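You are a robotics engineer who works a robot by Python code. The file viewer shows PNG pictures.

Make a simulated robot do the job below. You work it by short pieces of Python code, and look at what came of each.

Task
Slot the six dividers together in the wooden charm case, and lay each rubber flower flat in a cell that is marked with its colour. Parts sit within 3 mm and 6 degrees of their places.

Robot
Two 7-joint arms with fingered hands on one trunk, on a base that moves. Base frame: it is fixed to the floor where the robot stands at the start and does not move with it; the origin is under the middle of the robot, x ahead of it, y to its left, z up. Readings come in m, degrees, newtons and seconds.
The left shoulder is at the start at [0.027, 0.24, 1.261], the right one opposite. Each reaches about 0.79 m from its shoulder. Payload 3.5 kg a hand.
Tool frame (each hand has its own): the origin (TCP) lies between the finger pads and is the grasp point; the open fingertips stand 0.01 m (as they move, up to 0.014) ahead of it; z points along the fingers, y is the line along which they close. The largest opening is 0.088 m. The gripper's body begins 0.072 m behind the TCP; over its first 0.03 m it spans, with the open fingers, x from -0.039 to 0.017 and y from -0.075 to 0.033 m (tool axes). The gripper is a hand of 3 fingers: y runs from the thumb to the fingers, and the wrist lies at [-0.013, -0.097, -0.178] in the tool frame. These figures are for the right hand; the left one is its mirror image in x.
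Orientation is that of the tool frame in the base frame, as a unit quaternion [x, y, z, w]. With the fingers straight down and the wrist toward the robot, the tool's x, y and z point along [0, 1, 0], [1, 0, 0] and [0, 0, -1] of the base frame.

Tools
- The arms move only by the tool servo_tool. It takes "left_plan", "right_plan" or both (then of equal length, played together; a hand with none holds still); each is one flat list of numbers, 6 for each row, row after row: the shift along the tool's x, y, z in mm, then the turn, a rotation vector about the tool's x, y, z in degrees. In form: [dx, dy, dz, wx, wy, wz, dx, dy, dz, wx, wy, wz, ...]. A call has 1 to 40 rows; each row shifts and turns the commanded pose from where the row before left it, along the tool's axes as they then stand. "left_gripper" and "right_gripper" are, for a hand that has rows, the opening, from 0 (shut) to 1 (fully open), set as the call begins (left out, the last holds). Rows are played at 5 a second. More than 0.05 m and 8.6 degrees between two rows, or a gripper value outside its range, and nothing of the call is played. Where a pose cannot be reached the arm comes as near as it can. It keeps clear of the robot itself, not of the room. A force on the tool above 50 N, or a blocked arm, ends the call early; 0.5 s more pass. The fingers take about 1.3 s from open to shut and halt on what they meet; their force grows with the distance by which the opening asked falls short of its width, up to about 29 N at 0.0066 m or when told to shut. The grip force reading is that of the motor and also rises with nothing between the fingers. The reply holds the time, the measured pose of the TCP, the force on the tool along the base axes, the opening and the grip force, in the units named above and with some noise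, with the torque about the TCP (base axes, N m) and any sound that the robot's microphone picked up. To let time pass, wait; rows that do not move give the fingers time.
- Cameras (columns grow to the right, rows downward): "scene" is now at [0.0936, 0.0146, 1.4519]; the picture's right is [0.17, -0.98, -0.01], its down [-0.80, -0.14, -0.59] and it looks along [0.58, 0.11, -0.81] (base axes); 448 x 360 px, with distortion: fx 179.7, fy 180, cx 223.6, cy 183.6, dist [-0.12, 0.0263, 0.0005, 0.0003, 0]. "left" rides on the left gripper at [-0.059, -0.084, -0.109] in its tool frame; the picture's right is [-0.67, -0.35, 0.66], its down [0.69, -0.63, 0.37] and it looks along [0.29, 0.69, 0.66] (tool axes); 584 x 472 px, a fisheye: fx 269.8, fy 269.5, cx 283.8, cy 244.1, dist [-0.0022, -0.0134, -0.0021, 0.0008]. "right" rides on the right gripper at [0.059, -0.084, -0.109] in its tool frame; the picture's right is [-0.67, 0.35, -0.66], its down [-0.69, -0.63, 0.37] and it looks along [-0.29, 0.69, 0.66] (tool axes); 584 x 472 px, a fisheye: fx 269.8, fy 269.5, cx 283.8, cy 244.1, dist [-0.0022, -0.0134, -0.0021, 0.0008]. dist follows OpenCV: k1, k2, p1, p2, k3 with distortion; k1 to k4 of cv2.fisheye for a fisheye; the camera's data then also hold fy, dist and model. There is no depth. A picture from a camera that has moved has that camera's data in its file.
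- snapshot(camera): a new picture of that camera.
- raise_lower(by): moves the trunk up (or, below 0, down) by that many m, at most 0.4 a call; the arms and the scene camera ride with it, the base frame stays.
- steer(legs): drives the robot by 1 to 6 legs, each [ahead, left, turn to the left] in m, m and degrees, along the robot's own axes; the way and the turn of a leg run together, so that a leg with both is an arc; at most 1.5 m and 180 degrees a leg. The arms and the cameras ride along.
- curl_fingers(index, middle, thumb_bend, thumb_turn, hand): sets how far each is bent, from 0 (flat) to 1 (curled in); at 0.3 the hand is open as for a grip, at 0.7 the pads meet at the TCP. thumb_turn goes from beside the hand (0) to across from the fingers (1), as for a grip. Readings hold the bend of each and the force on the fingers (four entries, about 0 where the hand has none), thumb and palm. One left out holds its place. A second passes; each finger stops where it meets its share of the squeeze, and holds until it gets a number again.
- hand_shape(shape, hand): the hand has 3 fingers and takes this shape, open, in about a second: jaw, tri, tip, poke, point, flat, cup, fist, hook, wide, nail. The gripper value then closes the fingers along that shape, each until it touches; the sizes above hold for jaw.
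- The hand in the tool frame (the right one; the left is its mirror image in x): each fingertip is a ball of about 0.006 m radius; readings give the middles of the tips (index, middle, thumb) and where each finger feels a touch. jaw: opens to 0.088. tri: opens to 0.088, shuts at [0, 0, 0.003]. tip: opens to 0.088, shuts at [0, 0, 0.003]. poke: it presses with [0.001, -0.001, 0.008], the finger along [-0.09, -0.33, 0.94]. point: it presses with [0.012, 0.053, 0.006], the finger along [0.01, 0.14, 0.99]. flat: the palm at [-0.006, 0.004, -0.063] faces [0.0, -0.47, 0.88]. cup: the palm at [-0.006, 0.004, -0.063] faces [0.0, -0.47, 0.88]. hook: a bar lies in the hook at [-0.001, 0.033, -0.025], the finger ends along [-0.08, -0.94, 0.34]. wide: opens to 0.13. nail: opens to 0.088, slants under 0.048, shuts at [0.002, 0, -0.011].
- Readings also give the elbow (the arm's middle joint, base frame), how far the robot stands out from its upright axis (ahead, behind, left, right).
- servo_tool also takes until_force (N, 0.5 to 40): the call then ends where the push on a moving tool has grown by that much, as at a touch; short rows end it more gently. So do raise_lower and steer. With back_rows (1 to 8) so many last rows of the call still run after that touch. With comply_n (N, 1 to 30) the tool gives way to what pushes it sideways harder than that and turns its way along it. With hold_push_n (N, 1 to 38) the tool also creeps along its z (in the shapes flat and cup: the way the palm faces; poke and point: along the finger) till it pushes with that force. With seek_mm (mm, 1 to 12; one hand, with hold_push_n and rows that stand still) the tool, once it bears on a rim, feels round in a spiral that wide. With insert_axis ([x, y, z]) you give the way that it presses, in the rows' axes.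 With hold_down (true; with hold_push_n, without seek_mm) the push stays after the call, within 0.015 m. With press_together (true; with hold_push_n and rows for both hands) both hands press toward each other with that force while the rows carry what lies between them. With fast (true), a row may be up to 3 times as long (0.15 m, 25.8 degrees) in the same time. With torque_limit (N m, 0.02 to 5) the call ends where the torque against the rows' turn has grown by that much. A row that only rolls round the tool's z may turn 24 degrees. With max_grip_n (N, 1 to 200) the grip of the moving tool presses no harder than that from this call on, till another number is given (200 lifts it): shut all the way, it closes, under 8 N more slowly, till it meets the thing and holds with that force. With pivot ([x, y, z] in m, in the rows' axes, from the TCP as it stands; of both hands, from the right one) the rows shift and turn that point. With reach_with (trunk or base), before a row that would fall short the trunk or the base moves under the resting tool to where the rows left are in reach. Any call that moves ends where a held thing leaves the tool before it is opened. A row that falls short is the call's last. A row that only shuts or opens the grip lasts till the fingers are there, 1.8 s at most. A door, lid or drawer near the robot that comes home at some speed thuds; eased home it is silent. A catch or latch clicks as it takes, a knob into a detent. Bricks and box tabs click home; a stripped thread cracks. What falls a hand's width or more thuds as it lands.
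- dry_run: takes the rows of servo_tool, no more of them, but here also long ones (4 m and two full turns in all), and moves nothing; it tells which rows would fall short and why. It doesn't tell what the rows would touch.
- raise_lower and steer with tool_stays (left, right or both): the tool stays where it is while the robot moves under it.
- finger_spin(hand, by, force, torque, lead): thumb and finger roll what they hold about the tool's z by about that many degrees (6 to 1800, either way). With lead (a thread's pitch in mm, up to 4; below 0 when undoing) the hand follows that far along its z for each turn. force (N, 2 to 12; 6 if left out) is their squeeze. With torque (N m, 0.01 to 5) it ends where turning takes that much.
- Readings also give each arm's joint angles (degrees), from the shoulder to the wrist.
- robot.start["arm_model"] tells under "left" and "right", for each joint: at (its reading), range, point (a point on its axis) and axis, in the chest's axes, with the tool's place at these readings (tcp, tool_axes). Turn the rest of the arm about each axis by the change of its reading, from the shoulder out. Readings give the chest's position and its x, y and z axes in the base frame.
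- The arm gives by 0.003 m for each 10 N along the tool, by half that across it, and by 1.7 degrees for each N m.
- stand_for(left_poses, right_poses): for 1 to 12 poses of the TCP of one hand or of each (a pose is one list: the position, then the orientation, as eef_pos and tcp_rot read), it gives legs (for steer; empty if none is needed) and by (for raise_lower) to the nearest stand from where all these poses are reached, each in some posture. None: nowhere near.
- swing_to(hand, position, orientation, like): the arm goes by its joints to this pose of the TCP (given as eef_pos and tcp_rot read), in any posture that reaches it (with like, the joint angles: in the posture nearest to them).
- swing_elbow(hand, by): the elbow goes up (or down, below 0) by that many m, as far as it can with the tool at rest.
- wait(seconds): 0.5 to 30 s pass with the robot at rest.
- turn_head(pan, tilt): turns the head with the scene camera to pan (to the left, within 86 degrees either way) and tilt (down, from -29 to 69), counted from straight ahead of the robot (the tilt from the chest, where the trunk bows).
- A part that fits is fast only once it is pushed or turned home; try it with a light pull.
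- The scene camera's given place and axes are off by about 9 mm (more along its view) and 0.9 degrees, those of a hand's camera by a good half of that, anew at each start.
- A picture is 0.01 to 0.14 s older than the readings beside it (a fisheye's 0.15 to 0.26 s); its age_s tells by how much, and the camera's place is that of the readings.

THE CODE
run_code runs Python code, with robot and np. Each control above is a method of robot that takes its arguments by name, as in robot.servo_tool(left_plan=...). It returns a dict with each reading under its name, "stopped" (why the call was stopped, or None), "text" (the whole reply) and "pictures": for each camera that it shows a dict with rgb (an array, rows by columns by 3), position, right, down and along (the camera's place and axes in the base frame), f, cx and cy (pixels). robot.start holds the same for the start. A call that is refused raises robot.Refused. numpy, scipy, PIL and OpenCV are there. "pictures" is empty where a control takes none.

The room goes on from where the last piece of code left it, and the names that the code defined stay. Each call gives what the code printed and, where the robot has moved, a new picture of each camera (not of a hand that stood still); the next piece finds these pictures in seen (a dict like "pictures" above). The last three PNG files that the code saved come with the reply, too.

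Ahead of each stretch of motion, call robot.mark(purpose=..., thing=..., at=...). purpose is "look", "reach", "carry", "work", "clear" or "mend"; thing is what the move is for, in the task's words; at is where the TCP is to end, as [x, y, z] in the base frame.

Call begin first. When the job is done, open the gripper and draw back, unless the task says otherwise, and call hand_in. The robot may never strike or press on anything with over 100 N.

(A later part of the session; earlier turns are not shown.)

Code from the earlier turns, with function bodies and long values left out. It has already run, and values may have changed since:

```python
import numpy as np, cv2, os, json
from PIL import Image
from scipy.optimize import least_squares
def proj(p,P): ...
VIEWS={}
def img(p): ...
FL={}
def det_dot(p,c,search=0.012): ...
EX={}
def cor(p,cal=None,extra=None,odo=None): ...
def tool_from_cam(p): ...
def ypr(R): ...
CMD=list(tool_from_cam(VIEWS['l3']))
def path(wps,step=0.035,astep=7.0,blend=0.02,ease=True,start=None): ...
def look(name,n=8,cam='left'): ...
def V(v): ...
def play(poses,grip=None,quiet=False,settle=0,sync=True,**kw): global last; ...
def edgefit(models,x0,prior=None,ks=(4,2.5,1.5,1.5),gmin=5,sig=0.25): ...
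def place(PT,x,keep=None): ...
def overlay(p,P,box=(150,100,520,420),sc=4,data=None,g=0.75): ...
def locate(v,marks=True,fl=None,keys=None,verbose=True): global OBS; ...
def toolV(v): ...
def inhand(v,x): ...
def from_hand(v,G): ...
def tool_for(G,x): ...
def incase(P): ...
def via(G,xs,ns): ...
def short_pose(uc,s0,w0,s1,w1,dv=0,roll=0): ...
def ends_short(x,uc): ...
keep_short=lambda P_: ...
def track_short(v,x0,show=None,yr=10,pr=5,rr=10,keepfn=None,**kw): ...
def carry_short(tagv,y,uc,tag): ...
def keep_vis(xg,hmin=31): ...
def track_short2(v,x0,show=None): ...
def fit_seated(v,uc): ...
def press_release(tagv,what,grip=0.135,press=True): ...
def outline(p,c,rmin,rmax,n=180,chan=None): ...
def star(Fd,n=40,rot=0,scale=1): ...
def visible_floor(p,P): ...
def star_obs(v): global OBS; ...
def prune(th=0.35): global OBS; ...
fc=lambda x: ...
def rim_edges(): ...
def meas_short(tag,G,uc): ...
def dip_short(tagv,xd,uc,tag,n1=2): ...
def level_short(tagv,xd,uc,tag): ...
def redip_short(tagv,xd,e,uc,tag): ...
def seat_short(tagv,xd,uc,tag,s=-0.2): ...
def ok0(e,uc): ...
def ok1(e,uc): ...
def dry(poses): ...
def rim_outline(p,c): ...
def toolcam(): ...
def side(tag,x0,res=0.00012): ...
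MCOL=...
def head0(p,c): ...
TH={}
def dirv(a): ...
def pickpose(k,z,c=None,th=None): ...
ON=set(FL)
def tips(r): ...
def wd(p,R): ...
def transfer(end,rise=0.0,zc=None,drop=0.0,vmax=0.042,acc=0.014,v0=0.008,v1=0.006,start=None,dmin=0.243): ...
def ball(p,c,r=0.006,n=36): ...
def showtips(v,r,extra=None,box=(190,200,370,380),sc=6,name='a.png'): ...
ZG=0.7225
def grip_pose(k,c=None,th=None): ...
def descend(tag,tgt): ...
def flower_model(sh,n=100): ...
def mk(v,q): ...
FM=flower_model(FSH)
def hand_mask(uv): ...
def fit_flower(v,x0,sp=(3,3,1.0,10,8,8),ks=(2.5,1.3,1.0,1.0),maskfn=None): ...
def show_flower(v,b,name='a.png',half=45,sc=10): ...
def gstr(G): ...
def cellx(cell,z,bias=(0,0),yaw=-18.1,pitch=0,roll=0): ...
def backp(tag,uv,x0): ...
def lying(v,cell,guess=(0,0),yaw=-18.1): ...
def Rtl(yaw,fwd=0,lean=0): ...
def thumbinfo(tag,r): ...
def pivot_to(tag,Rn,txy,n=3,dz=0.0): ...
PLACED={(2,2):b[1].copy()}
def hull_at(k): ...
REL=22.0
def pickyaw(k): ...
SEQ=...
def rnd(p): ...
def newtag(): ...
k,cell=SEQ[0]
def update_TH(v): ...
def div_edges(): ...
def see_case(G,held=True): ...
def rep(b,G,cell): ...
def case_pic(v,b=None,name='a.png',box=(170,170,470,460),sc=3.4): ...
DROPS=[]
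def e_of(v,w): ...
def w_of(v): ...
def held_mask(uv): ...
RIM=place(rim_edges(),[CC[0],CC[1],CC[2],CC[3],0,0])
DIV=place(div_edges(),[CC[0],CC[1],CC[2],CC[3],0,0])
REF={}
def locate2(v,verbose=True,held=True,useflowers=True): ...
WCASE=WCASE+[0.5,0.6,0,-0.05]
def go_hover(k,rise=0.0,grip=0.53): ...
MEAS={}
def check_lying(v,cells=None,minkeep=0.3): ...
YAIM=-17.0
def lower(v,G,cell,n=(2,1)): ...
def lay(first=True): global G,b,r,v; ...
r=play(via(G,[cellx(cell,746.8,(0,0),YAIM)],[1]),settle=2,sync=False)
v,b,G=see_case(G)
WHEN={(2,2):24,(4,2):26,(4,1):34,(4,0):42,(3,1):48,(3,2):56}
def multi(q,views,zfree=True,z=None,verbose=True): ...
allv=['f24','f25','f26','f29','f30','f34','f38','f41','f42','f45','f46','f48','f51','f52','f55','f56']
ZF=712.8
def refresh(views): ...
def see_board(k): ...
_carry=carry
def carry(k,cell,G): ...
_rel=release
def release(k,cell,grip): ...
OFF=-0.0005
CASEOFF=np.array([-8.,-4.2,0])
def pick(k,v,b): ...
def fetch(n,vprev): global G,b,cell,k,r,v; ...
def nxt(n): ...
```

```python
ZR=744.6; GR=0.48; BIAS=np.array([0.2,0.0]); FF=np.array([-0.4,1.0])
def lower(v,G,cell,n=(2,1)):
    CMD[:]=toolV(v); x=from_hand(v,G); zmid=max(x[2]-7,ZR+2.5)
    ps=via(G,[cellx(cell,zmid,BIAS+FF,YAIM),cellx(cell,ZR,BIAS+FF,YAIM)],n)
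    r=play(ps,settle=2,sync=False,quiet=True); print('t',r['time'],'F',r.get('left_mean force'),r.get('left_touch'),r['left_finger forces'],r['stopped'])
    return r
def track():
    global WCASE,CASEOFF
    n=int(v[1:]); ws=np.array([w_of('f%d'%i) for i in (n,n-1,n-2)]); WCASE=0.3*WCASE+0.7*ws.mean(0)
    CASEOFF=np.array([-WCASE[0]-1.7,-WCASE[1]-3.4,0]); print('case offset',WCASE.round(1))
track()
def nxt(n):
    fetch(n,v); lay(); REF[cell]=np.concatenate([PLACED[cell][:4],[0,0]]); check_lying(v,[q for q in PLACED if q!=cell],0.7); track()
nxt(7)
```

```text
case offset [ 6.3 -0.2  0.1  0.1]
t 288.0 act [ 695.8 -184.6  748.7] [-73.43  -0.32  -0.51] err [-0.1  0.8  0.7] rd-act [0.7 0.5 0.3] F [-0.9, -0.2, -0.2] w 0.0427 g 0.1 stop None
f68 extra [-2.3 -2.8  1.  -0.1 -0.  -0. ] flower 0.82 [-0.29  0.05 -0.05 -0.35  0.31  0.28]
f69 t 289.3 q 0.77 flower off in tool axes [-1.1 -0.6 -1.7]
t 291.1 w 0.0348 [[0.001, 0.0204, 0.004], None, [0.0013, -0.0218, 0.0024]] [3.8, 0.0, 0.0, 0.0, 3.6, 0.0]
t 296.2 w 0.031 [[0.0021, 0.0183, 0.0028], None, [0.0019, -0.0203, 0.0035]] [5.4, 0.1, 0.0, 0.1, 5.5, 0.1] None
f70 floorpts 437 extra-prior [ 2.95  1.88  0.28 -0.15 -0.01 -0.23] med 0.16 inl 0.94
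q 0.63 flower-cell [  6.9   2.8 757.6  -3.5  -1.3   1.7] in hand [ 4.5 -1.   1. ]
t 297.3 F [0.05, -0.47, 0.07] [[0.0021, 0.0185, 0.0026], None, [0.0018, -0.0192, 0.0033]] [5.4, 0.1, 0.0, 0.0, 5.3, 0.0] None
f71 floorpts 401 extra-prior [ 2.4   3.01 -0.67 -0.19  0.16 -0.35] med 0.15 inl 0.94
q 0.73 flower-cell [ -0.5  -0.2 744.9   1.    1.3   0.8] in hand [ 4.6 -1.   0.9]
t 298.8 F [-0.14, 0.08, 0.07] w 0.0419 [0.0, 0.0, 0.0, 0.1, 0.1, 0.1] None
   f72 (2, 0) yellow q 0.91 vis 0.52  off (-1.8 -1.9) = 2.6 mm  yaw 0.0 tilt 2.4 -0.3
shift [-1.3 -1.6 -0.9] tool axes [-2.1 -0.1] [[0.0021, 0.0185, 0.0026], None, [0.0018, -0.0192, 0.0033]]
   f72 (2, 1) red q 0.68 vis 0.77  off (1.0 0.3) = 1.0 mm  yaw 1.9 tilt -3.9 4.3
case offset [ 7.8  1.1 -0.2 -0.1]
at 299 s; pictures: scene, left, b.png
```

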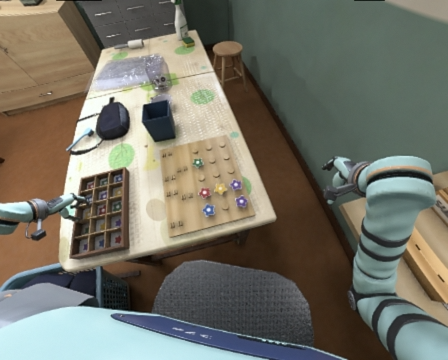

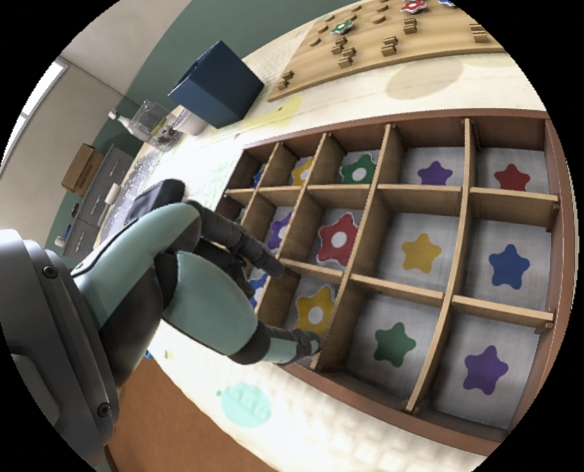

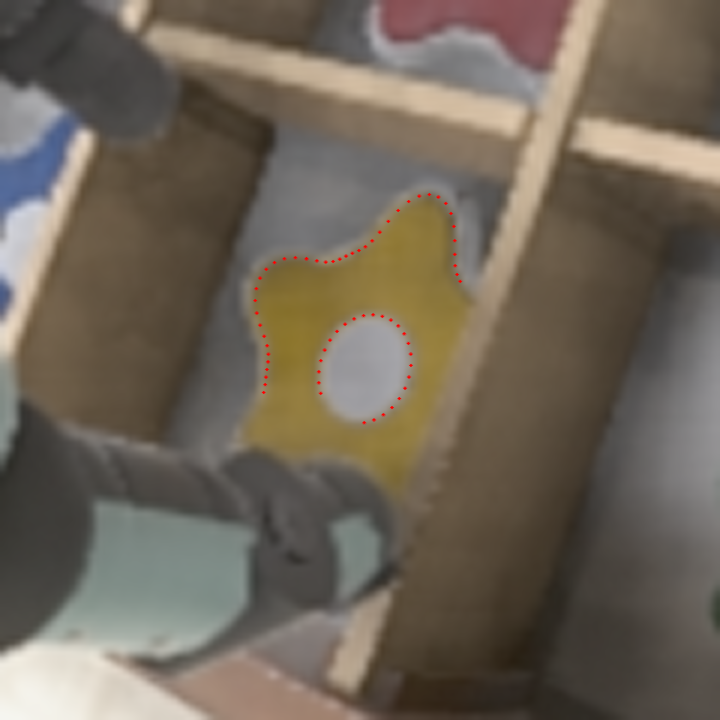

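```python
BIAS0=np.array([0.0,0.0])
def aim(G):
    s=min(-0.9*(G[0][0]*1e3-2.4),0.5); return BIAS0-s*np.array([0.64,0.77])
def lay(first=True):
    global G,v,b,r,BIAS
    BIAS=aim(G)
    if first: r=lower(v,G,cell); v,b,G=see_case(G); rep(b,G,cell)
    for it in range(2):
        BIAS=aim(G); d=b[1]-cellx(cell,ZR,BIAS,YAIM)
        if np.hypot(d[0],d[1])<1.3 and abs(d[3])<2.8 and max(abs(d[4]),abs(d[5]))<3 and -1.6<d[2]<2.5: break
        CMD[:]=toolV(v); r=play(via(G,[cellx(cell,ZR,BIAS,YAIM)],[1]),settle=2,sync=False,quiet=True); v,b,G=see_case(G); rep(b,G,cell)
    BIAS=aim(G); d=b[1]-cellx(cell,ZR,BIAS,YAIM); assert b[0]>0.55 and np.hypot(d[0],d[1])<1.6 and abs(d[3])<3.5,'not centred'
    pre=b[1]-cellx(cell,0); tch=r.get('left_touch'); Rt=toolV(v)[1]
    v,b=release(k,cell,GR); post=b[1]-cellx(cell,0); s=Rt.T@np.array([*(post-pre)[:2],0])
    DROPS.append((cell,pre.round(1),post.round(1),(G[0]*1e3).round(1),tch)); print('shift',(post-pre)[[0,1,3]].round(1),'tool axes',s[:2].round(1),tch)
    show_flower(v,b,'b.png',half=60,sc=6)
nxt(8)
```

```text
t 304.1 act [758.6 -71.3 747.3] [-67.75  -0.01   0.16] err [ 0.2  2.5 -0.7] rd-act [-1.6  0.   0.7] F [0.9, -0.9, 0.4] w 0.0419 g 0.1 stop None
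f73 extra [-0.6 -1.8  0.1 -0.   0.  -0.1] flower 0.95 [-0.05 -0.1  -0.18 -0.37 -0.24 -0.34]
f74 t 305.4 q 0.91 flower off in tool axes [ 0.6 -0.4 -0.7]
t 306.5 w 0.0358 [[0.0016, 0.0189, 0.0031], None, [0.0025, -0.021, 0.0016]] [3.3, 0.0, 0.0, 0.1, 3.0, 0.0]
t 312.3 w 0.0344 [[0.0, 0.0192, 0.0027], None, [0.0014, -0.0201, 0.0017]] [4.6, 0.0, 0.0, 0.1, 4.3, 0.0] None
f75 floorpts 251 extra-prior [-0.8   0.17  0.27  0.03 -0.05 -0.14] med 0.17 inl 0.91
q 0.76 flower-cell [  2.1  -0.7 757.1  -1.2  -1.    1.9] in hand [ 2.2  0.2 -0.2]
t 313.5 F [0.24, 0.05, -0.11] [[0.0002, 0.0187, 0.003], None, [-0.0001, -0.0198, 0.0024]] [4.9, 0.0, 0.0, 0.1, 4.5, 0.0] None
f76 floorpts 209 extra-prior [ 0.15  0.72  1.38 -0.1   0.02 -0.06] med 0.16 inl 0.90
q 0.82 flower-cell [ -0.5  -1.1 744.6   3.3   0.8  -0.1] in hand [ 1.6 -0.  -0.2]
t 315.2 F [1.07, -0.24, 0.39] w 0.0406 [0.0, 0.1, 0.1, 0.0, 2.1, 0.0] None
   f77 (1, 0) green q 0.99 vis 0.57  off (0.4 -1.0) = 1.0 mm  yaw 0.0 tilt 1.3 -0.7
shift [ 0.9  0.1 -3.3] tool axes [0.7 0.6] [[0.0002, 0.0187, 0.003], None, [-0.0001, -0.0198, 0.0024]]
case offset [ 8.   0.9 -0.1 -0.2]
at 316 s; pictures: scene, left, b.png
```

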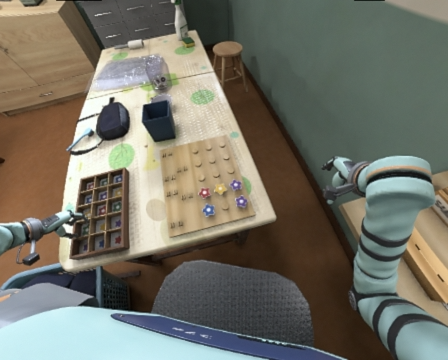

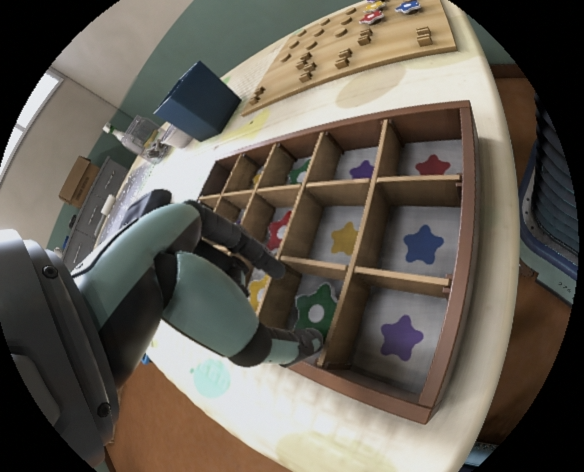

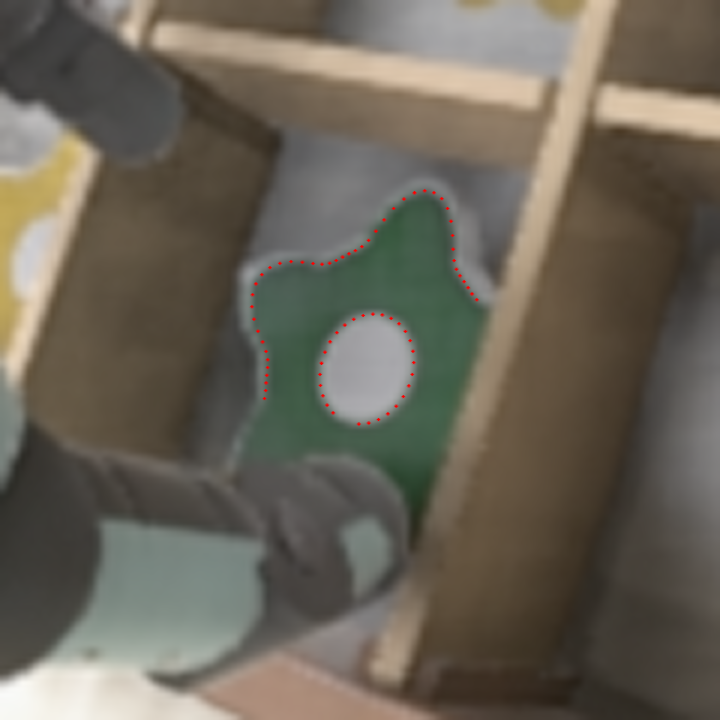

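```python
EB=np.array([-1.0,-2.3,0.4,-0.04,0,0.02]); _locate=locate
def locate(v,marks=False,fl=None,verbose=False):
    p=cor(VIEWS[v],extra=EB); ob=[]
    for q in fl:
        uv=proj(p,FL[q])
        if hand_mask(uv)[0] or np.hypot(uv[0,0]-283.8,uv[0,1]-244.1)>270 or uv[0,1]>450: continue
        d=det_dot(p,FL[q],0.006)
        if d and d[1]>20 and 5.8<d[2]<7.2: ob.append((FL[q],proj(p,d[0])[0]))
    assert ob,'no flower dots'
    X=np.array([o[0] for o in ob]); U=np.array([o[1] for o in ob]); pr=lambda e:(e-EB)/np.array([1.0,1.0,0.8,.1,.1,.1])
    e=least_squares(lambda e:np.concatenate([((proj(cor(VIEWS[v],extra=e),X)-U)/0.1).ravel(),pr(e)]),EB,loss='soft_l1',f_scale=2).x
    PT=[place(FM,[*(FL[q]*1e3),TH[q],0,0]) for q in fl]; P=np.vstack([a for a,_ in PT]); Tn=np.vstack([a for _,a in PT])
    uv=proj(cor(VIEWS[v],extra=e),P); kp=~hand_mask(uv)&(np.hypot(uv[:,0]-283.8,uv[:,1]-244.1)<275)
    e,sd,m,_=edgefit([(lambda e:cor(VIEWS[v],extra=e),lambda e:(P[kp],Tn[kp]))],e,prior=pr,ks=(1.2,1.0),sig=0.35,gmin=6)
    EX[v]=e
    if verbose: print(v,len(ob),e.round(2),sd.round(2),round(m,2))
for a,fl in (('f73',list(ON)),('f73',[(0,0),(0,2)]),('f1',[(0,0)]),('f1',list(ON)),('f2',[(0,2)]),('f2',list(ON))):
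    old=EX[a].copy()
    try: locate(a,fl=fl,verbose=True)
    except AssertionError as ex: print(a,ex)
    print('   old',old.round(2)); EX[a]=old
nxt(9)
```

```text
f73 4 [-0.53 -2.12  0.61  0.17  0.   -0.06] [0.16 0.11 0.24 0.07 0.05 0.02] 0.14
   old [-0.61 -1.77  0.12 -0.01  0.03 -0.06]
f73 1 [-1.34 -2.55  0.25  0.19 -0.02  0.06] [0.47 0.58 0.76 0.18 0.1  0.1 ] 0.12
   old [-0.61 -1.77  0.12 -0.01  0.03 -0.06]
f1 1 [-3.26 -0.61  0.8  -0.03 -0.    0.02] [0.29 0.31 0.37 0.09 0.09 0.09] 0.09
   old [-3.59 -0.91  0.56  0.04 -0.12  0.09]
f1 3 [-3.38 -1.01  0.76  0.04 -0.05  0.12] [0.12 0.23 0.15 0.05 0.05 0.04] 0.11
   old [-3.59 -0.91  0.56  0.04 -0.12  0.09]
f2 1 [-1.4  -1.82  0.05  0.55  0.16  0.52] [0.51 0.66 0.61 0.22 0.2  0.21] 0.13
   old [-1.63 -0.02 -0.87  0.05 -0.08  0.11]
f2 3 [-1.16 -0.09 -0.6   0.06  0.08  0.15] [0.09 0.19 0.13 0.05 0.05 0.04] 0.16
   old [-1.63 -0.02 -0.87  0.05 -0.08  0.11]
t 320.3 act [ 630.7 -184.9  746. ] [-18.48   0.25   0.25] err [-0.4  1.3 -2. ] rd-act [-0.8  0.2 -1.3] F [0.7, -0.8, 0.8] w 0.0421 g 0.1 stop None
f78 extra [-1.7 -3.2 -0.1 -0.   0.   0. ] flower 0.94 [ 0.12  0.05 -0.18 -0.01 -0.29  0.32]
f79 t 321.6 q 0.97 flower off in tool axes [-2.6 -1.  -0.5]
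t 323.5 w 0.0331 [[0.001, 0.0184, 0.0041], None, [0.0023, -0.0205, 0.003]] [5.0, 0.1, 0.1, 0.0, 4.9, 0.0]
t 327.7 w 0.0321 [[0.0003, 0.0194, 0.0027], None, [0.0004, -0.019, 0.003]] [5.5, 0.1, 0.0, 0.0, 5.2, 0.1] None
f80 floorpts 223 extra-prior [ 0.72 -0.6  -0.38 -0.03 -0.13 -0.09] med 0.20 inl 0.93
q 0.77 flower-cell [  5.1   1.  755.2  -0.   -1.7   1.8] in hand [ 3.4 -0.5  0.8]
t 328.7 F [0.06, -0.42, -0.06] [[0.0004, 0.0182, 0.0029], None, [0.0005, -0.0191, 0.0031]] [5.2, 0.0, 0.0, 0.0, 5.0, 0.0] None
f81 floorpts 193 extra-prior [ 1.47 -2.4  -0.3  -0.05 -0.14  0.03] med 0.17 inl 0.91
q 0.75 flower-cell [  0.1  -0.6 744.8   2.3   1.4  -0.3] in hand [ 3.7 -0.1  0.8]
f82 floorpts 189 extra-prior [ 1.57 -1.38 -0.91  0.02  0.01  0.19] med 0.19 inl 0.92
q 0.76 flower-cell [  0.5   1.8 744.7   1.5   1.    0.8] in hand [ 3.7 -0.3  0.8]
t 331.0 F [0.32, -0.08, 0.08] w 0.0415 [0.1, 0.1, 0.1, 0.0, 0.7, 0.0] None
   f83 (1, 2) purple q 0.94 vis 0.53  off (-0.6 1.1) = 1.2 mm  yaw -0.4 tilt 1.4 -0.7
shift [-1.1 -0.7 -1.9] tool axes [-1.2 -0.4] [[0.0008, 0.018, 0.0034], None, [0.001, -0.019, 0.0026]]
case offset [ 8.9 -0.2 -0.8 -0.2]
at 331 s; pictures: scene, left, b.png
```

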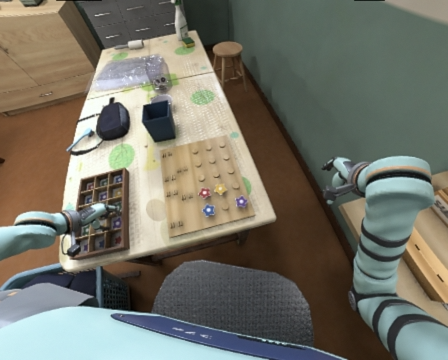

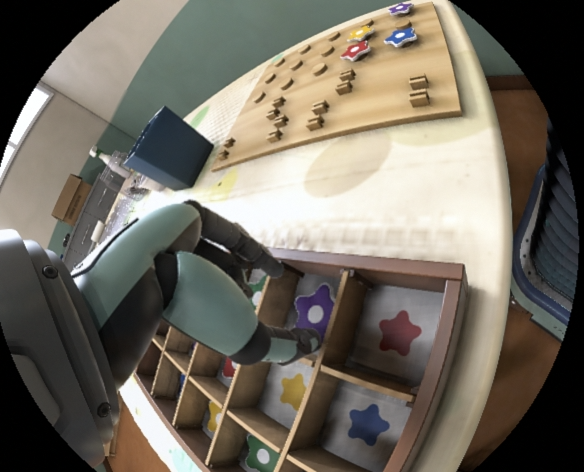

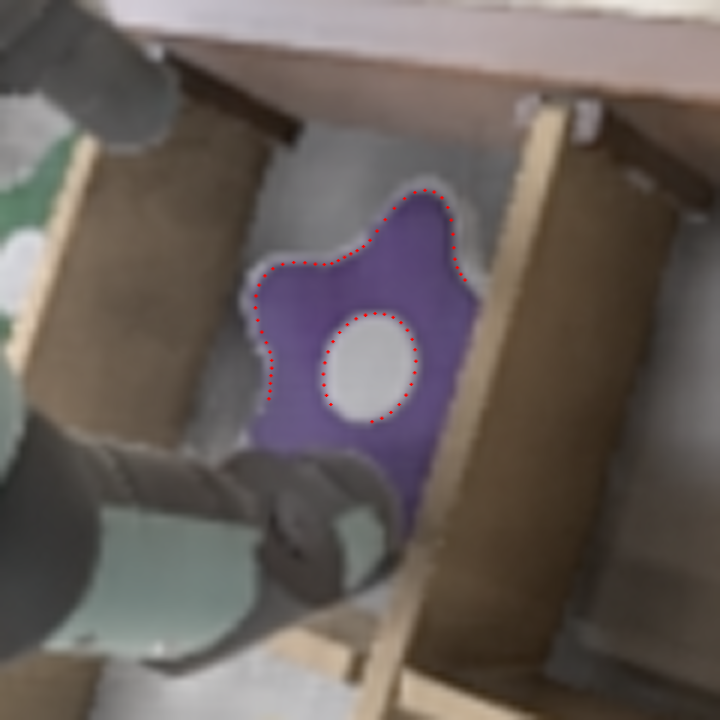

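```python
def room(k,yaw):
    p,R=pickpose(k,ZG,th=yaw); out=[]
    for s in (1,-1):
        t=(p+R@np.array([0,s*0.0292,0]))*1e3
        out.append(round(min([-cv2.pointPolygonTest(hull_at(q),(float(t[0]),float(t[1])),True) for q in ON if q!=k]+[99])-7,1))
    return out
for q in ((1,1),(1,0)): print(q,round(pickyaw(q),1),room(q,pickyaw(q)),'| +72',room(q,pickyaw(q)+72),round(wd(*pickpose(q,0.748,th=pickyaw(q)+72)),3))
for a in ('f73','f78'):
    for q in ((1,1),(1,0)):
        if not hand_mask(proj(V(a),FL[q]))[0]:
            bb=fit_flower(a,[*(FL[q]*1e3),TH[q],0,0],sp=(1,1,0.2,5,.5,.5)); print(a,q,round(bb[0],2),(bb[1]-[*(FL[q]*1e3),TH[q],0,0]).round(1))
```

```text
(1, 1) -64.9 [55.1, 2.6] | +72 [29.7, 34.1] 0.376
(1, 0) -76.9 [0.8, 37.4] | +72 [34.0, 6.0] 0.325
f73 (1, 1) 0.87 [-0.1  0.1 -0.1 -0.2  0.  -0. ]
f73 (1, 0) 0.99 [-0.   0.1  0.3 -0.2 -0.1 -0.4]
f78 (1, 1) 0.64 [-8.6 -8.5 12.2  3.9  2.9  0.2]
f78 (1, 0) 0.93 [ 0.1  0.2 -0.1 -0.2  0.3  0.6]
at 331 s; pictures: none, as the robot has not moved
```

```python
TH[(1,0)]+=72
def pickyaw(k): return TH[k]-REL
SEQ[10],SEQ[11]=SEQ[11],SEQ[10]; print(SEQ[10:],[round(pickyaw(q),1) for q,_ in SEQ[10:]])
def pick(k,v,b):
    c=b[1][:3]*1e-3; th=b[1][3]-REL; assert abs(th-pickyaw(k))<6
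    tg=grip_pose(k,c,th); tg=(tg[0]+tg[1]@np.array([-0.0005,0.0003,0.0])+[0,0,0.0003],tg[1])
    r=play(descend(v,tg),grip=0.53,settle=2,sync=False,quiet=True)
    v2=newtag(); look(v2); locate(v2,marks=False,fl=list(ON),verbose=False)
    b2=fit_flower(v2,b[1],sp=(2,2,0.3,5,1,1)); G=inhand(v2,b2[1]); e=G[0]*1e3-np.array([OFF*1e3,-0.6,ZG*1e3-721.7])
    print(v2,'t',r['time'],'q',round(b2[0],2),'flower off in tool axes',e.round(1))
    CMD[:]=toolV(v2); assert np.abs(e).max()<3.2 and b2[0]>0.6,'too far off'
    if e[0]>1.4 or e[0]<-2.0 or abs(e[1])>2.0 or e[2]>1.1 or e[2]<-1.8:
        e=e*0.65; r=play([(CMD[0]+CMD[1]@e*1e-3,CMD[1])],sync=False,quiet=True); G=(G[0]-e*1e-3,G[1])
    r=play([tuple(CMD)],grip=0.0,max_grip_n=6,sync=False,quiet=True)
    print('t',r['time'],'w',r['left_width'],r.get('left_touch'),r['left_finger forces'])
    assert 0.03<r['left_width']<0.041,'bad grip'
    return G,r
FF=np.array([0.1,1.5]); CASEOFF[0]-=2
nxt(10)
```

```text
[((1, 0), (0, 2)), ((1, 1), (1, 1)), ((0, 0), (0, 1)), ((0, 2), (0, 0))] [np.float64(-4.9), np.float64(-64.9), np.float64(-16.1), np.float64(-44.6)]
t 334.6 act [628.2 -76.3 746.6] [-4.93 -0.22 -0.02] err [-0.9 -0.7 -1.4] rd-act [ 0.3  0.1 -0.2] F [-0.1, 0.1, 0.4] w 0.0427 g 0.0 stop None
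f84 extra [-1.4 -0.2  1.1 -0.1 -0.3  0.1] flower 0.93 [ 0.26  0.14 -0.33 -0.01 -0.56  0.22]
f85 t 335.9 q 0.95 flower off in tool axes [ 0.3 -1.6  0.6]
t 337.0 w 0.0368 [[0.0011, 0.0188, 0.0026], None, [0.0012, -0.0203, 0.0016]] [3.0, 0.0, 0.0, 0.0, 2.8, 0.0]
t 341.1 w 0.0317 [[0.0011, 0.0187, 0.0035], None, [0.0016, -0.0198, 0.0033]] [4.9, 0.0, 0.1, 0.0, 4.8, 0.0] None
f86 floorpts 99 extra-prior [ 0.3   0.04 -0.72  0.05  0.02 -0.02] med 0.18 inl 0.93
q 0.8 flower-cell [ -0.1  -2.3 755.8  -1.9   0.6   0.7] in hand [ 2.4 -0.4  1.3]
t 342.1 F [0.09, -0.35, 0.36] [[0.0006, 0.0196, 0.0037], None, [0.0007, -0.0195, 0.0032]] [5.0, 0.0, 0.0, 0.1, 4.8, 0.1] None
f87 floorpts 67 extra-prior [ 2.    0.11 -0.24  0.24 -0.05 -0.1 ] med 0.18 inl 0.93
q 0.89 flower-cell [ -0.3   1.1 745.7   0.9   0.2   0.1] in hand [ 2.6 -0.4  1.3]
t 343.7 F [0.15, -0.03, -0.1] w 0.0424 [0.0, 0.1, 0.0, 0.0, 0.0, 0.0] None
   f88 (0, 2) red q 0.78 vis 0.53  off (-0.9 1.3) = 1.6 mm  yaw 2.1 tilt -2.4 4.2
shift [-0.6  0.2  1.2] tool axes [-0.2 -0.6] [[0.0006, 0.0196, 0.0037], None, [0.0007, -0.0195, 0.0032]]
case offset [ 9.9 -0.5 -1.1 -0.2]
at 344 s; pictures: scene, left, b.png
```

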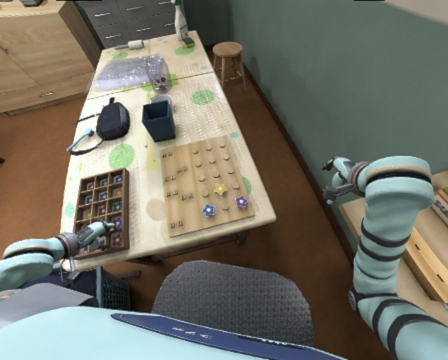

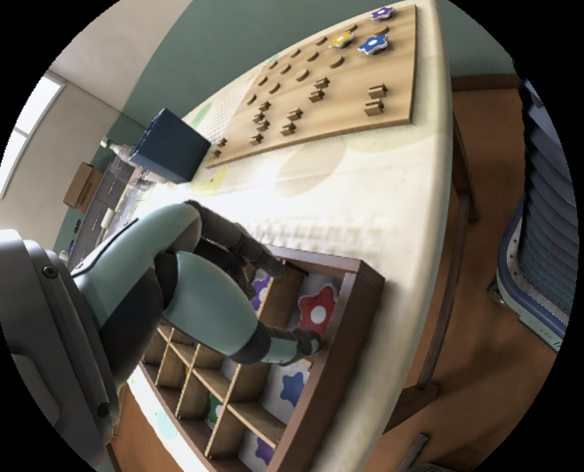

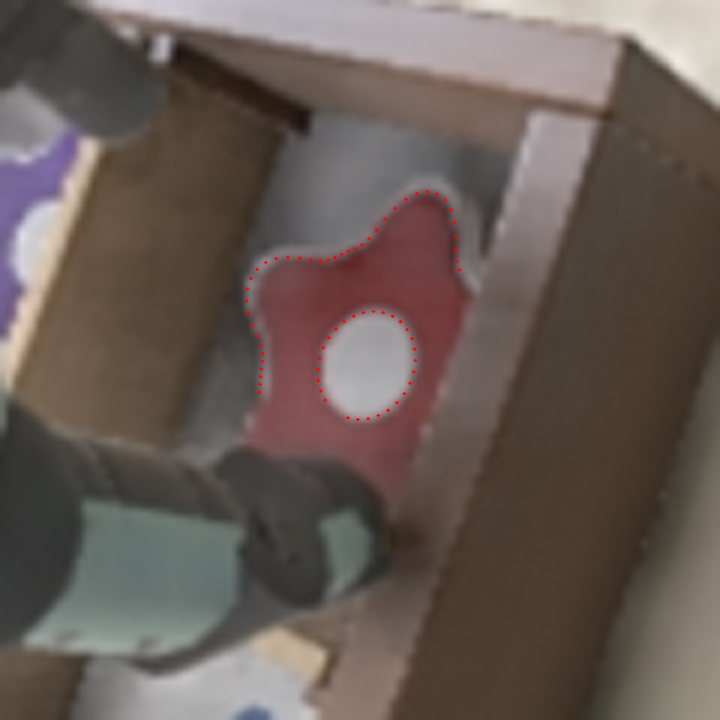

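```python
def satview(v):
    p=dict(V(v)); im=img(p); s=(im.max(2)-im.min(2))/(cv2.GaussianBlur(im.max(2),(0,0),6)+25)*200; p['rgbf']=np.repeat(s[...,None],3,2).astype(np.float32); return p
def multi2(q,views,zfree=False,tilt=0.3,mink=0.4,verbose=True,sat=True):
    x0=PLACED[q].copy(); x0[4:]=0; x0[2]=ZF; ms=[]; used=[]
    for a in views:
        if int(a[1:])<WHEN.get(q,0): continue
        p=V(a); Pw=place(FM,x0)[0]; uv=proj(p,Pw); keep=visible_floor(p,Pw)&(np.hypot(uv[:,0]-283.8,uv[:,1]-244.1)<275)
        if int(a[1:]) not in WHEN.values() and a not in EMPTY: keep&=~held_mask(uv)
        if keep.mean()>mink: ms.append((satview(a) if sat else p,lambda x,keep=keep:place(FM,x,keep))); used.append(a)
    if not ms: return None
    x,sd,med,_=edgefit(ms,x0,prior=lambda x:(x-x0)/np.array([5,5,3 if zfree else 0.001,10,tilt,tilt]),ks=(2,1.5,1.0),gmin=5)
    d=x-cellx(q,0)
    if verbose: print(q,MCOL[q],'off (%.2f %.2f) = %.2f  z %.2f yaw %.1f tilt %.1f %.1f'%(d[0],d[1],np.hypot(d[0],d[1]),d[2],d[3],d[4],d[5]),'med %.2f'%med,used if len(used)<5 else len(used))
    return x
EMPTY=set()
for q in PLACED:
    x=multi2(q,allv)
    if q==(0,2): PLACED[q]=x; REF[q]=np.concatenate([x[:4],[0,0]])
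Image.fromarray(overlay(V(v),place(FM,PLACED[(0,2)])[0],(270,265,370,365),9,g=0.6)).save('a.png')
```

```text
(2, 2) green off (1.43 1.72) = 2.24  z 712.80 yaw -2.7 tilt -0.0 0.6 med 0.27 22
(4, 2) blue off (1.81 -0.58) = 1.90  z 712.80 yaw 0.8 tilt -1.5 0.0 med 0.15 13
(4, 1) green off (0.41 0.62) = 0.74  z 712.80 yaw -1.5 tilt 0.7 0.3 med 0.23 9
(4, 0) red off (-0.73 0.16) = 0.74  z 712.80 yaw -1.0 tilt 0.1 -0.1 med 0.11 ['f42']
(3, 1) purple off (-0.46 0.27) = 0.53  z 712.80 yaw -2.8 tilt -0.4 0.3 med 0.18 8
(3, 2) yellow off (0.38 -0.74) = 0.83  z 712.80 yaw -0.2 tilt -0.6 -0.6 med 0.11 ['f56', 'f59', 'f61']
(3, 0) blue off (-0.35 -1.17) = 1.22  z 712.80 yaw 0.3 tilt -1.0 -0.3 med 0.12 ['f61']
(2, 1) red off (1.03 0.14) = 1.04  z 712.80 yaw 0.5 tilt -0.4 0.1 med 0.14 ['f67', 'f70', 'f72', 'f75']
(2, 0) yellow off (-1.94 -1.89) = 2.71  z 712.80 yaw 1.1 tilt -0.1 -0.2 med 0.11 ['f72']
(1, 0) green off (0.37 -0.83) = 0.91  z 712.80 yaw 0.9 tilt -0.6 0.1 med 0.19 ['f77', 'f80', 'f83']
(1, 2) purple off (-0.62 1.11) = 1.28  z 712.80 yaw 0.3 tilt -1.6 0.0 med 0.15 ['f83']
(0, 2) red off (-1.17 1.19) = 1.67  z 712.80 yaw 1.7 tilt -0.2 0.0 med 0.12 ['f88']
at 344 s; pictures: a.png
```

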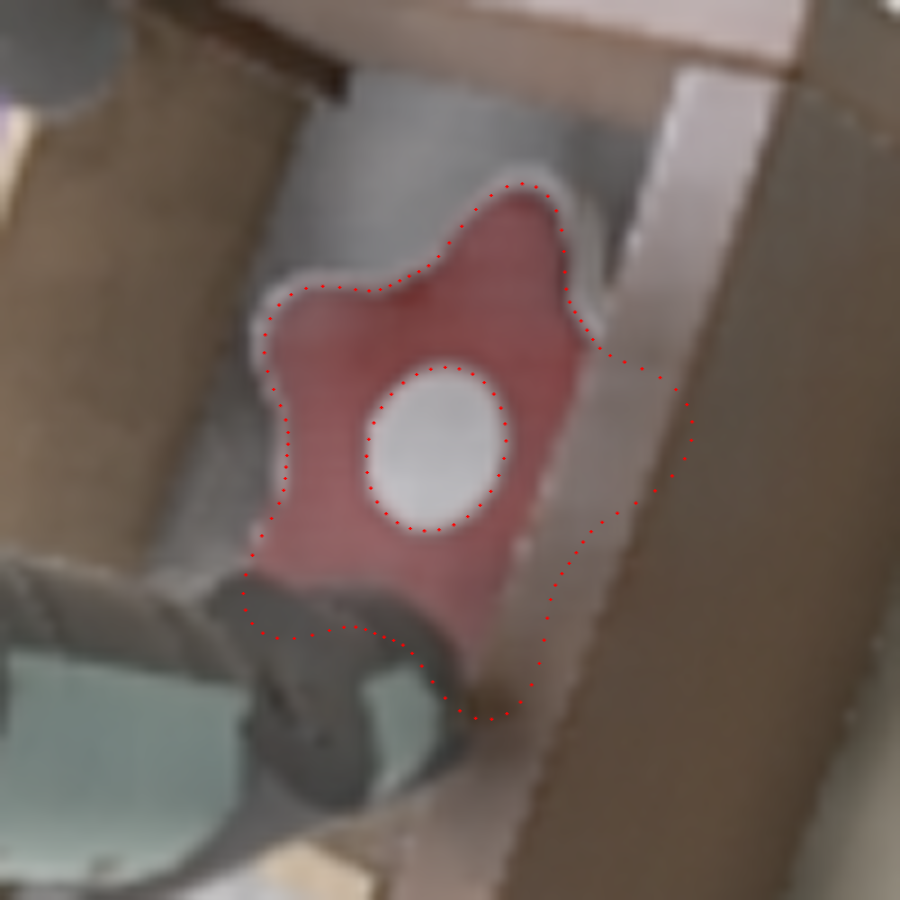

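```python
FF=np.array([0.0,1.0]); nxt(11)
```

```text
t 347.8 act [ 633.3 -130.6  749.1] [-64.6   -0.09   0.05] err [2.8 0.6 1.1] rd-act [-0.2  1.6  0.1] F [-1.2, -0.7, 0.1] w 0.0424 g 0.0 stop None
f89 extra [-2.4 -1.5 -0.7 -0.1 -0.2  0. ] flower 0.8 [-0.13 -0.03  0.03 -0.03 -0.16  0.42]
f90 t 349.0 q 0.74 flower off in tool axes [-0.4  0.1 -0.5]
t 350.1 w 0.0338 [[0.0008, 0.0199, 0.0047], None, [0.0018, -0.0212, 0.0035]] [3.0, 0.1, 0.1, 0.0, 2.8, 0.0]
t 354.4 w 0.0331 [[0.0012, 0.019, 0.0041], None, [0.0021, -0.0195, 0.0021]] [5.3, 0.1, 0.0, 0.0, 4.9, 0.0] None
f91 floorpts 357 extra-prior [-0.55 -0.1   0.99  0.16 -0.18 -0.22] med 0.17 inl 0.93
q 0.62 flower-cell [  1.6   0.3 757.7  -0.4  -0.8   3. ] in hand [ 1.3 -0.2  0.5]
t 355.6 F [0.56, -0.17, -0.14] [[0.0013, 0.0184, 0.0041], None, [0.0016, -0.02, 0.0023]] [5.0, 0.1, 0.0, 0.0, 4.9, 0.1] None
f92 floorpts 325 extra-prior [ 1.53  1.2   1.7   0.13 -0.07 -0.07] med 0.21 inl 0.92
q 0.65 flower-cell [  0.1   0.6 745.6   1.    0.4  -0.1] in hand [ 1.4 -0.2  0.6]
t 357.0 F [0.05, 0.17, 0.11] w 0.042 [0.0, 0.1, 0.1, 0.1, 0.0, 0.0] None
   f93 (1, 1) yellow q 0.73 vis 0.54  off (-0.4 2.0) = 2.0 mm  yaw 0.0 tilt -1.1 4.2
shift [-0.5  1.4 -0.9] tool axes [ 0.8 -1.2] [[0.0013, 0.0184, 0.0041], None, [0.0016, -0.02, 0.0023]]
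   f93 (1, 0) green q 0.70 vis 0.69  off (0.7 -0.8) = 1.1 mm  yaw -0.3 tilt -3.9 1.2
   f93 (1, 2) purple q 0.57 vis 0.75  off (-0.6 1.1) = 1.2 mm  yaw 0.3 tilt -4.6 3.0
   f93 (0, 2) red q 0.94 vis 0.95  off (-1.1 1.2) = 1.6 mm  yaw 0.9 tilt 0.4 -0.5
case offset [10.2 -0.1 -0.2 -0.3]
at 357 s; pictures: scene, left, b.png
```

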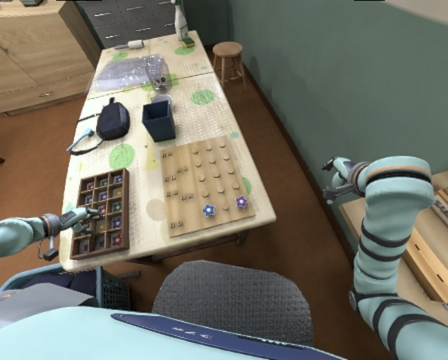

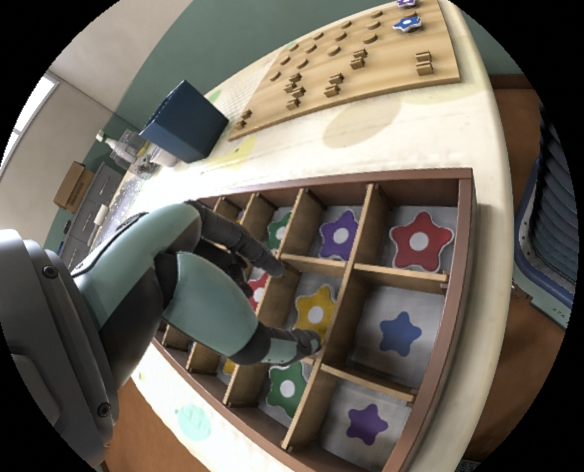

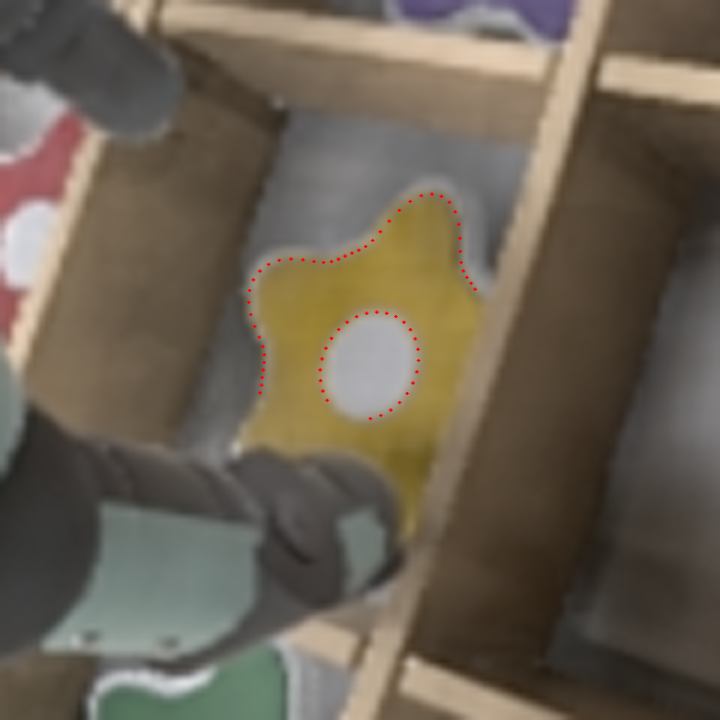

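```python
x=multi2(cell,allv); PLACED[cell]=x; REF[cell]=np.concatenate([x[:4],[0,0]])
nxt(12)
x=multi2(cell,allv); PLACED[cell]=x; REF[cell]=np.concatenate([x[:4],[0,0]])
```

```text
(1, 1) yellow off (-0.61 1.99) = 2.08  z 712.80 yaw -0.6 tilt -0.5 -0.1 med 0.11 ['f93']
t 360.9 act [566.3 -77.6 748.9] [-16.25   0.06  -0.06] err [ 1.6 -0.9  0.9] rd-act [-0.7  1.1 -0. ] F [-0.1, -0.4, -0.6] w 0.0412 g 0.1 stop None
f94 extra [-3.7 -1.   0.6  0.1  0.   0.1] flower 0.98 [ 0.17  0.05 -0.24  0.15 -0.12  0.12]
f95 t 362.2 q 0.96 flower off in tool axes [-1.6 -0.2  0.1]
t 363.3 w 0.0364 [[0.0006, 0.0205, 0.0023], None, [0.0011, -0.0205, 0.0024]] [4.7, 0.1, 0.0, 0.1, 4.6, 0.0]
t 367.4 w 0.0356 [[0.001, 0.0184, 0.0022], None, [0.0019, -0.0214, 0.0023]] [5.0, 0.0, 0.0, 0.1, 4.9, 0.0] None
f96 floorpts 153 extra-prior [-0.99  0.11  0.05  0.18 -0.18  0.02] med 0.17 inl 0.89
q 0.85 flower-cell [  4.6  -1.1 749.9  -2.4  -1.4   1.7] in hand [ 0.5 -0.3  0.6]
t 368.5 F [0.16, 0.29, 0.23] [[0.0013, 0.0189, 0.0034], None, [0.0021, -0.0198, 0.0023]] [5.0, 0.1, 0.0, 0.1, 4.8, 0.0] None
f97 floorpts 139 extra-prior [-0.8   0.05  0.3   0.09 -0.14 -0.04] med 0.21 inl 0.88
q 0.77 flower-cell [ -0.8   1.9 745.1   1.5  -0.9   1.8] in hand [ 0.6 -0.4  0.3]
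f98 floorpts 145 extra-prior [-1.94  0.42 -1.45  0.14 -0.2  -0.03] med 0.23 inl 0.88
q 0.76 flower-cell [ -1.2   0.4 744.9   1.2  -0.5   0.6] in hand [ 0.5 -0.6 -0.1]
t 371.0 F [0.6, -0.12, 0.16] w 0.0409 [0.1, 0.0, 0.0, 0.0, 1.9, 0.1] None
   f99 (0, 1) blue q 0.75 vis 0.55  off (2.2 2.0) = 3.0 mm  yaw 1.9 tilt -2.4 4.7
shift [3.4 1.6 0.8] tool axes [3.3 1.8] [[0.0012, 0.0194, 0.0033], None, [0.0015, -0.0203, 0.0015]]
   f99 (0, 2) red q 0.88 vis 0.75  off (-1.1 1.1) = 1.5 mm  yaw 0.8 tilt 2.3 -1.3
case offset [ 9.3 -0.1 -0.9 -0.3]
(0, 1) blue off (1.89 2.02) = 2.76  z 712.80 yaw 0.5 tilt -2.1 -0.1 med 0.14 ['f99']
at 371 s; pictures: scene, left, b.png
```

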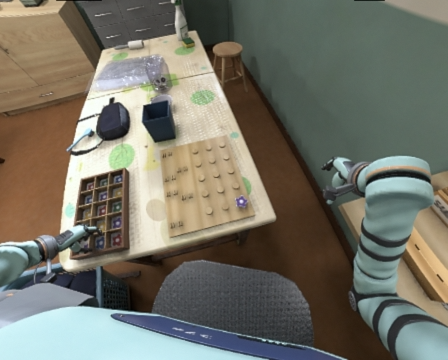

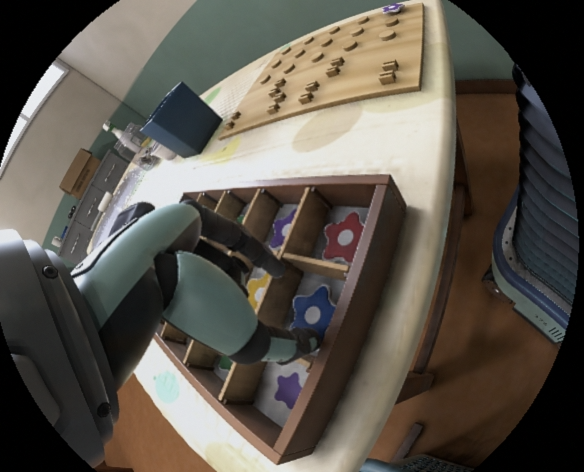

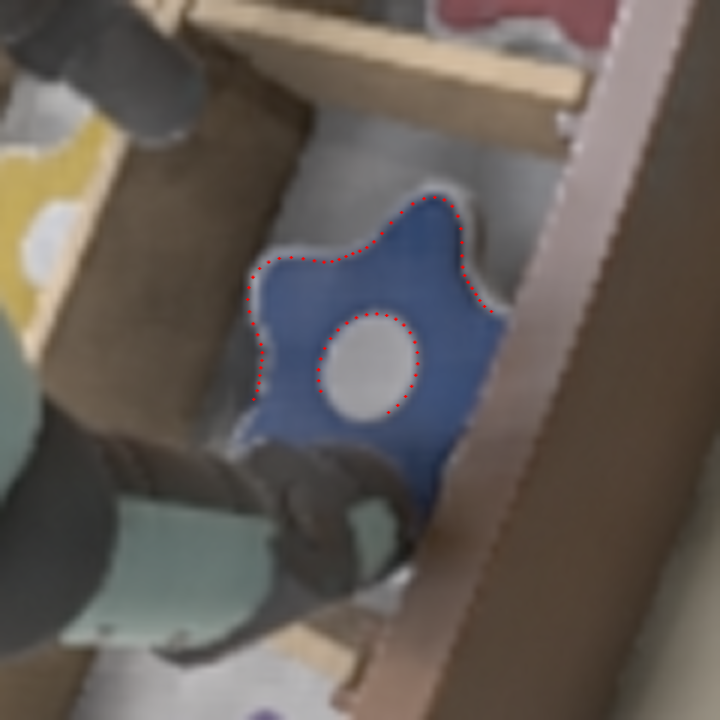

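```python
def aim(G):
    s=-1.0*(G[0][0]*1e3-2.35); return BIAS0-s*np.array([0.64,0.77])
ZR=745.2; FF=np.array([0.0,0.6]); OFF=-0.0002; EB=np.array([-2.2,-1.8,0.3,-0.02,-0.05,0.03])
REF.pop((0,1))
nxt(13)
x=multi2(cell,allv); PLACED[cell]=x; REF.pop(cell)
```

```text
t 375.4 act [ 567.7 -188.9  748.1] [-44.53   0.28  -0.25] err [ 1.1 -1.1  0.1] rd-act [1.  1.8 0.3] F [0.5, -0.3, -0.5] w 0.0431 g 0.1 stop None
f100 extra [-1.9 -1.8 -1.  -0.1 -0.   0.2] flower 0.97 [ 0.03 -0.02 -0.02 -0.26 -0.05  0.44]
f101 t 377.5 q 0.83 flower off in tool axes [-1.   1.  -0.4]
t 378.4 w 0.036 [[0.0012, 0.0203, 0.0043], None, [0.0025, -0.0219, 0.0032]] [2.0, 0.0, 0.0, 0.0, 2.0, 0.0]
t 383.5 w 0.034 [[0.0013, 0.0188, 0.0035], None, [0.0006, -0.0191, 0.0037]] [4.9, 0.0, 0.0, 0.1, 4.6, 0.1] None
f102 floorpts 155 extra-prior [-0.17  1.1  -0.43  0.   -0.   -0.16] med 0.22 inl 0.87
q 0.74 flower-cell [  4.    1.  756.7   0.4  -0.7   1.9] in hand [ 0.3 -0.1  0.5]
t 384.6 F [0.28, 0.17, 0.11] [[0.0006, 0.0203, 0.0022], None, [0.0013, -0.0186, 0.0029]] [4.9, 0.0, 0.0, 0.0, 4.7, 0.0] None
f103 floorpts 104 extra-prior [-0.93  1.16  0.4  -0.24 -0.07 -0.02] med 0.22 inl 0.86
q 0.74 flower-cell [ -1.6  -0.6 745.    0.9  -0.7   0.7] in hand [1.5 0.1 0.9]
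t 386.0 F [0.8, -0.33, 0.23] w 0.0424 [0.0, 0.1, 0.1, 0.0, 2.5, 0.0] None
   f104 (0, 0) purple q 0.79 vis 0.55  off (0.0 -0.8) = 0.8 mm  yaw 0.1 tilt -2.9 4.6
shift [ 1.6 -0.2 -0.8] tool axes [0.8 1.4] [[0.0006, 0.0203, 0.0022], None, [0.0013, -0.0186, 0.0029]]
   f104 (0, 1) blue q 0.66 vis 0.72  off (1.9 2.2) = 2.9 mm  yaw 3.0 tilt -2.8 4.1
case offset [ 8.8  0.4 -0.8 -0.4]
(0, 0) purple off (-0.26 -0.76) = 0.80  z 712.80 yaw -0.7 tilt -2.1 -0.0 med 0.13 ['f104']
at 386 s; pictures: scene, left, b.png
```

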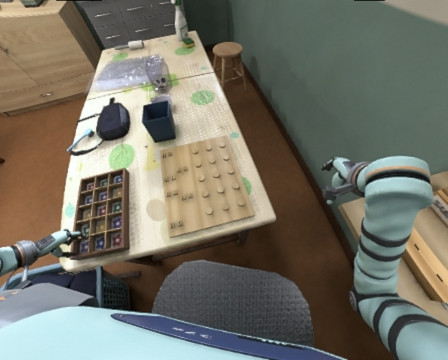

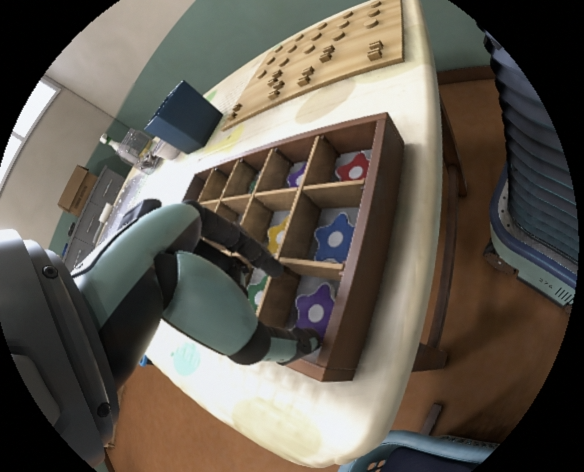

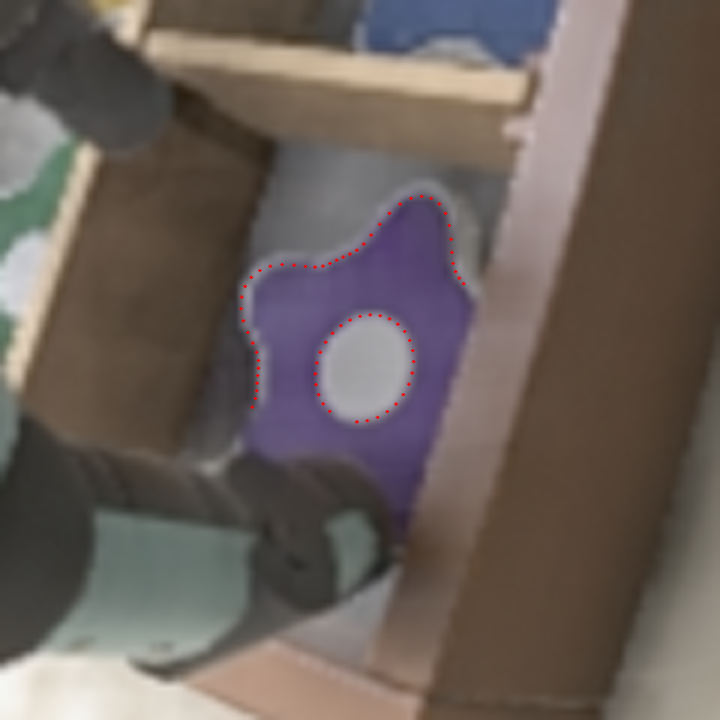

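```python
TT=np.array([0.1,-49.7,1.2])*1e-3
def thumb_pose(cell,xy,z,R): return cellx(cell,z,xy)[:3]*1e-3-R@TT,R
def rawshift(): return -np.array([WCASE[0],WCASE[1],WCASE[2]])*1e-3
cell=(0,1); RB=Rtl(-36,19,-20)
CMD[:]=toolV(v); p0,R0=CMD
up=[(p0+[0,0,z],R0) for z in (0.005,0.016)]
hv=thumb_pose(cell,(17,17),749,RB); ps=path([hv],start=up[-1],step=0.014,astep=5); low=thumb_pose(cell,(20.5,20.5),715,RB)
for p,R in ps: print([round(1e3*(p+R@np.array(t)*1e-3)[2]) for t in ([0,-27,3],[0,-50,1],[0,50,2],[8,0,-15])],end=' ')
dry(up+ps+[low])
robot.mark(purpose="clear",thing="purple rubber flower",at=rnd(up[-1][0]+rawshift()))
r=play(up,sync=False,quiet=True)
robot.mark(purpose="mend",thing="blue rubber flower",at=rnd(low[0]+rawshift()))
r=play(ps,grip=1.0,settle=2); print(tips(r))
TIPPOLY=np.array([(0,225),(75,262),(130,215),(190,195),(215,208),(237,218),(270,230),(284,245),(278,262),(267,275),(262,284),(262,310),(275,322),(312,340),(340,365),(344,390),(325,398),(285,380),(245,366),(165,327),(120,400),(100,472),(0,472)],np.float32)
v=newtag(); look(v); EMPTY.add(v)
def thumbpic(v,r,cell,name='a.png'):
    c=proj(V(v),cellx(cell,ZF)[:3]*1e-3)[0].astype(int); box=(max(c[0]-100,0),max(c[1]-100,0),min(c[0]+100,584),min(c[1]+100,472))
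    showtips(v,r,np.vstack([place(FM,PLACED[cell])[0],RIM[0],DIV[0]]),box=box,sc=5,name=name)
try: locate2(v,held=False)
finally: thumbpic(v,r,cell)
thumbinfo(v,r); multi2(cell,[v])
```

```text
[759, 760, 762, 778] [758, 759, 765, 779] [758, 757, 768, 780] [757, 755, 771, 780] [756, 753, 774, 781] [756, 751, 777, 781] [755, 750, 780, 782] [755, 749, 781, 782] t 389.2 act [591.5 276.3 764.8] [-35.71 -18.86  20.03] err [-9.7 -1.9 -1.4] rd-act [-0.3  0.3  1.8] F [0.5, -0.5, 0.3] w 0.0808 g 0.1 stop None
[[0.3, 47.9, 2.2], [6.4, -3.6, -40.0], [-0.6, -49.4, 1.5]]
f105 floorpts 59 extra-prior [ 3.62  0.19  2.06  0.05 -0.03 -0.18] med 0.28 inl 0.77
Traceback (most recent call last):
  File "code143", line 20, in <module>
    try: locate2(v,held=False)
         ~~~~~~~^^^^^^^^^^^^^^
  File "code125", line 35, in locate2
    assert m<0.24 and q>0.5,'case fit is poor'
           ^^^^^^^^^^^^^^^^
AssertionError: case fit is poor
at 390 s; pictures: scene, left, a.png
```

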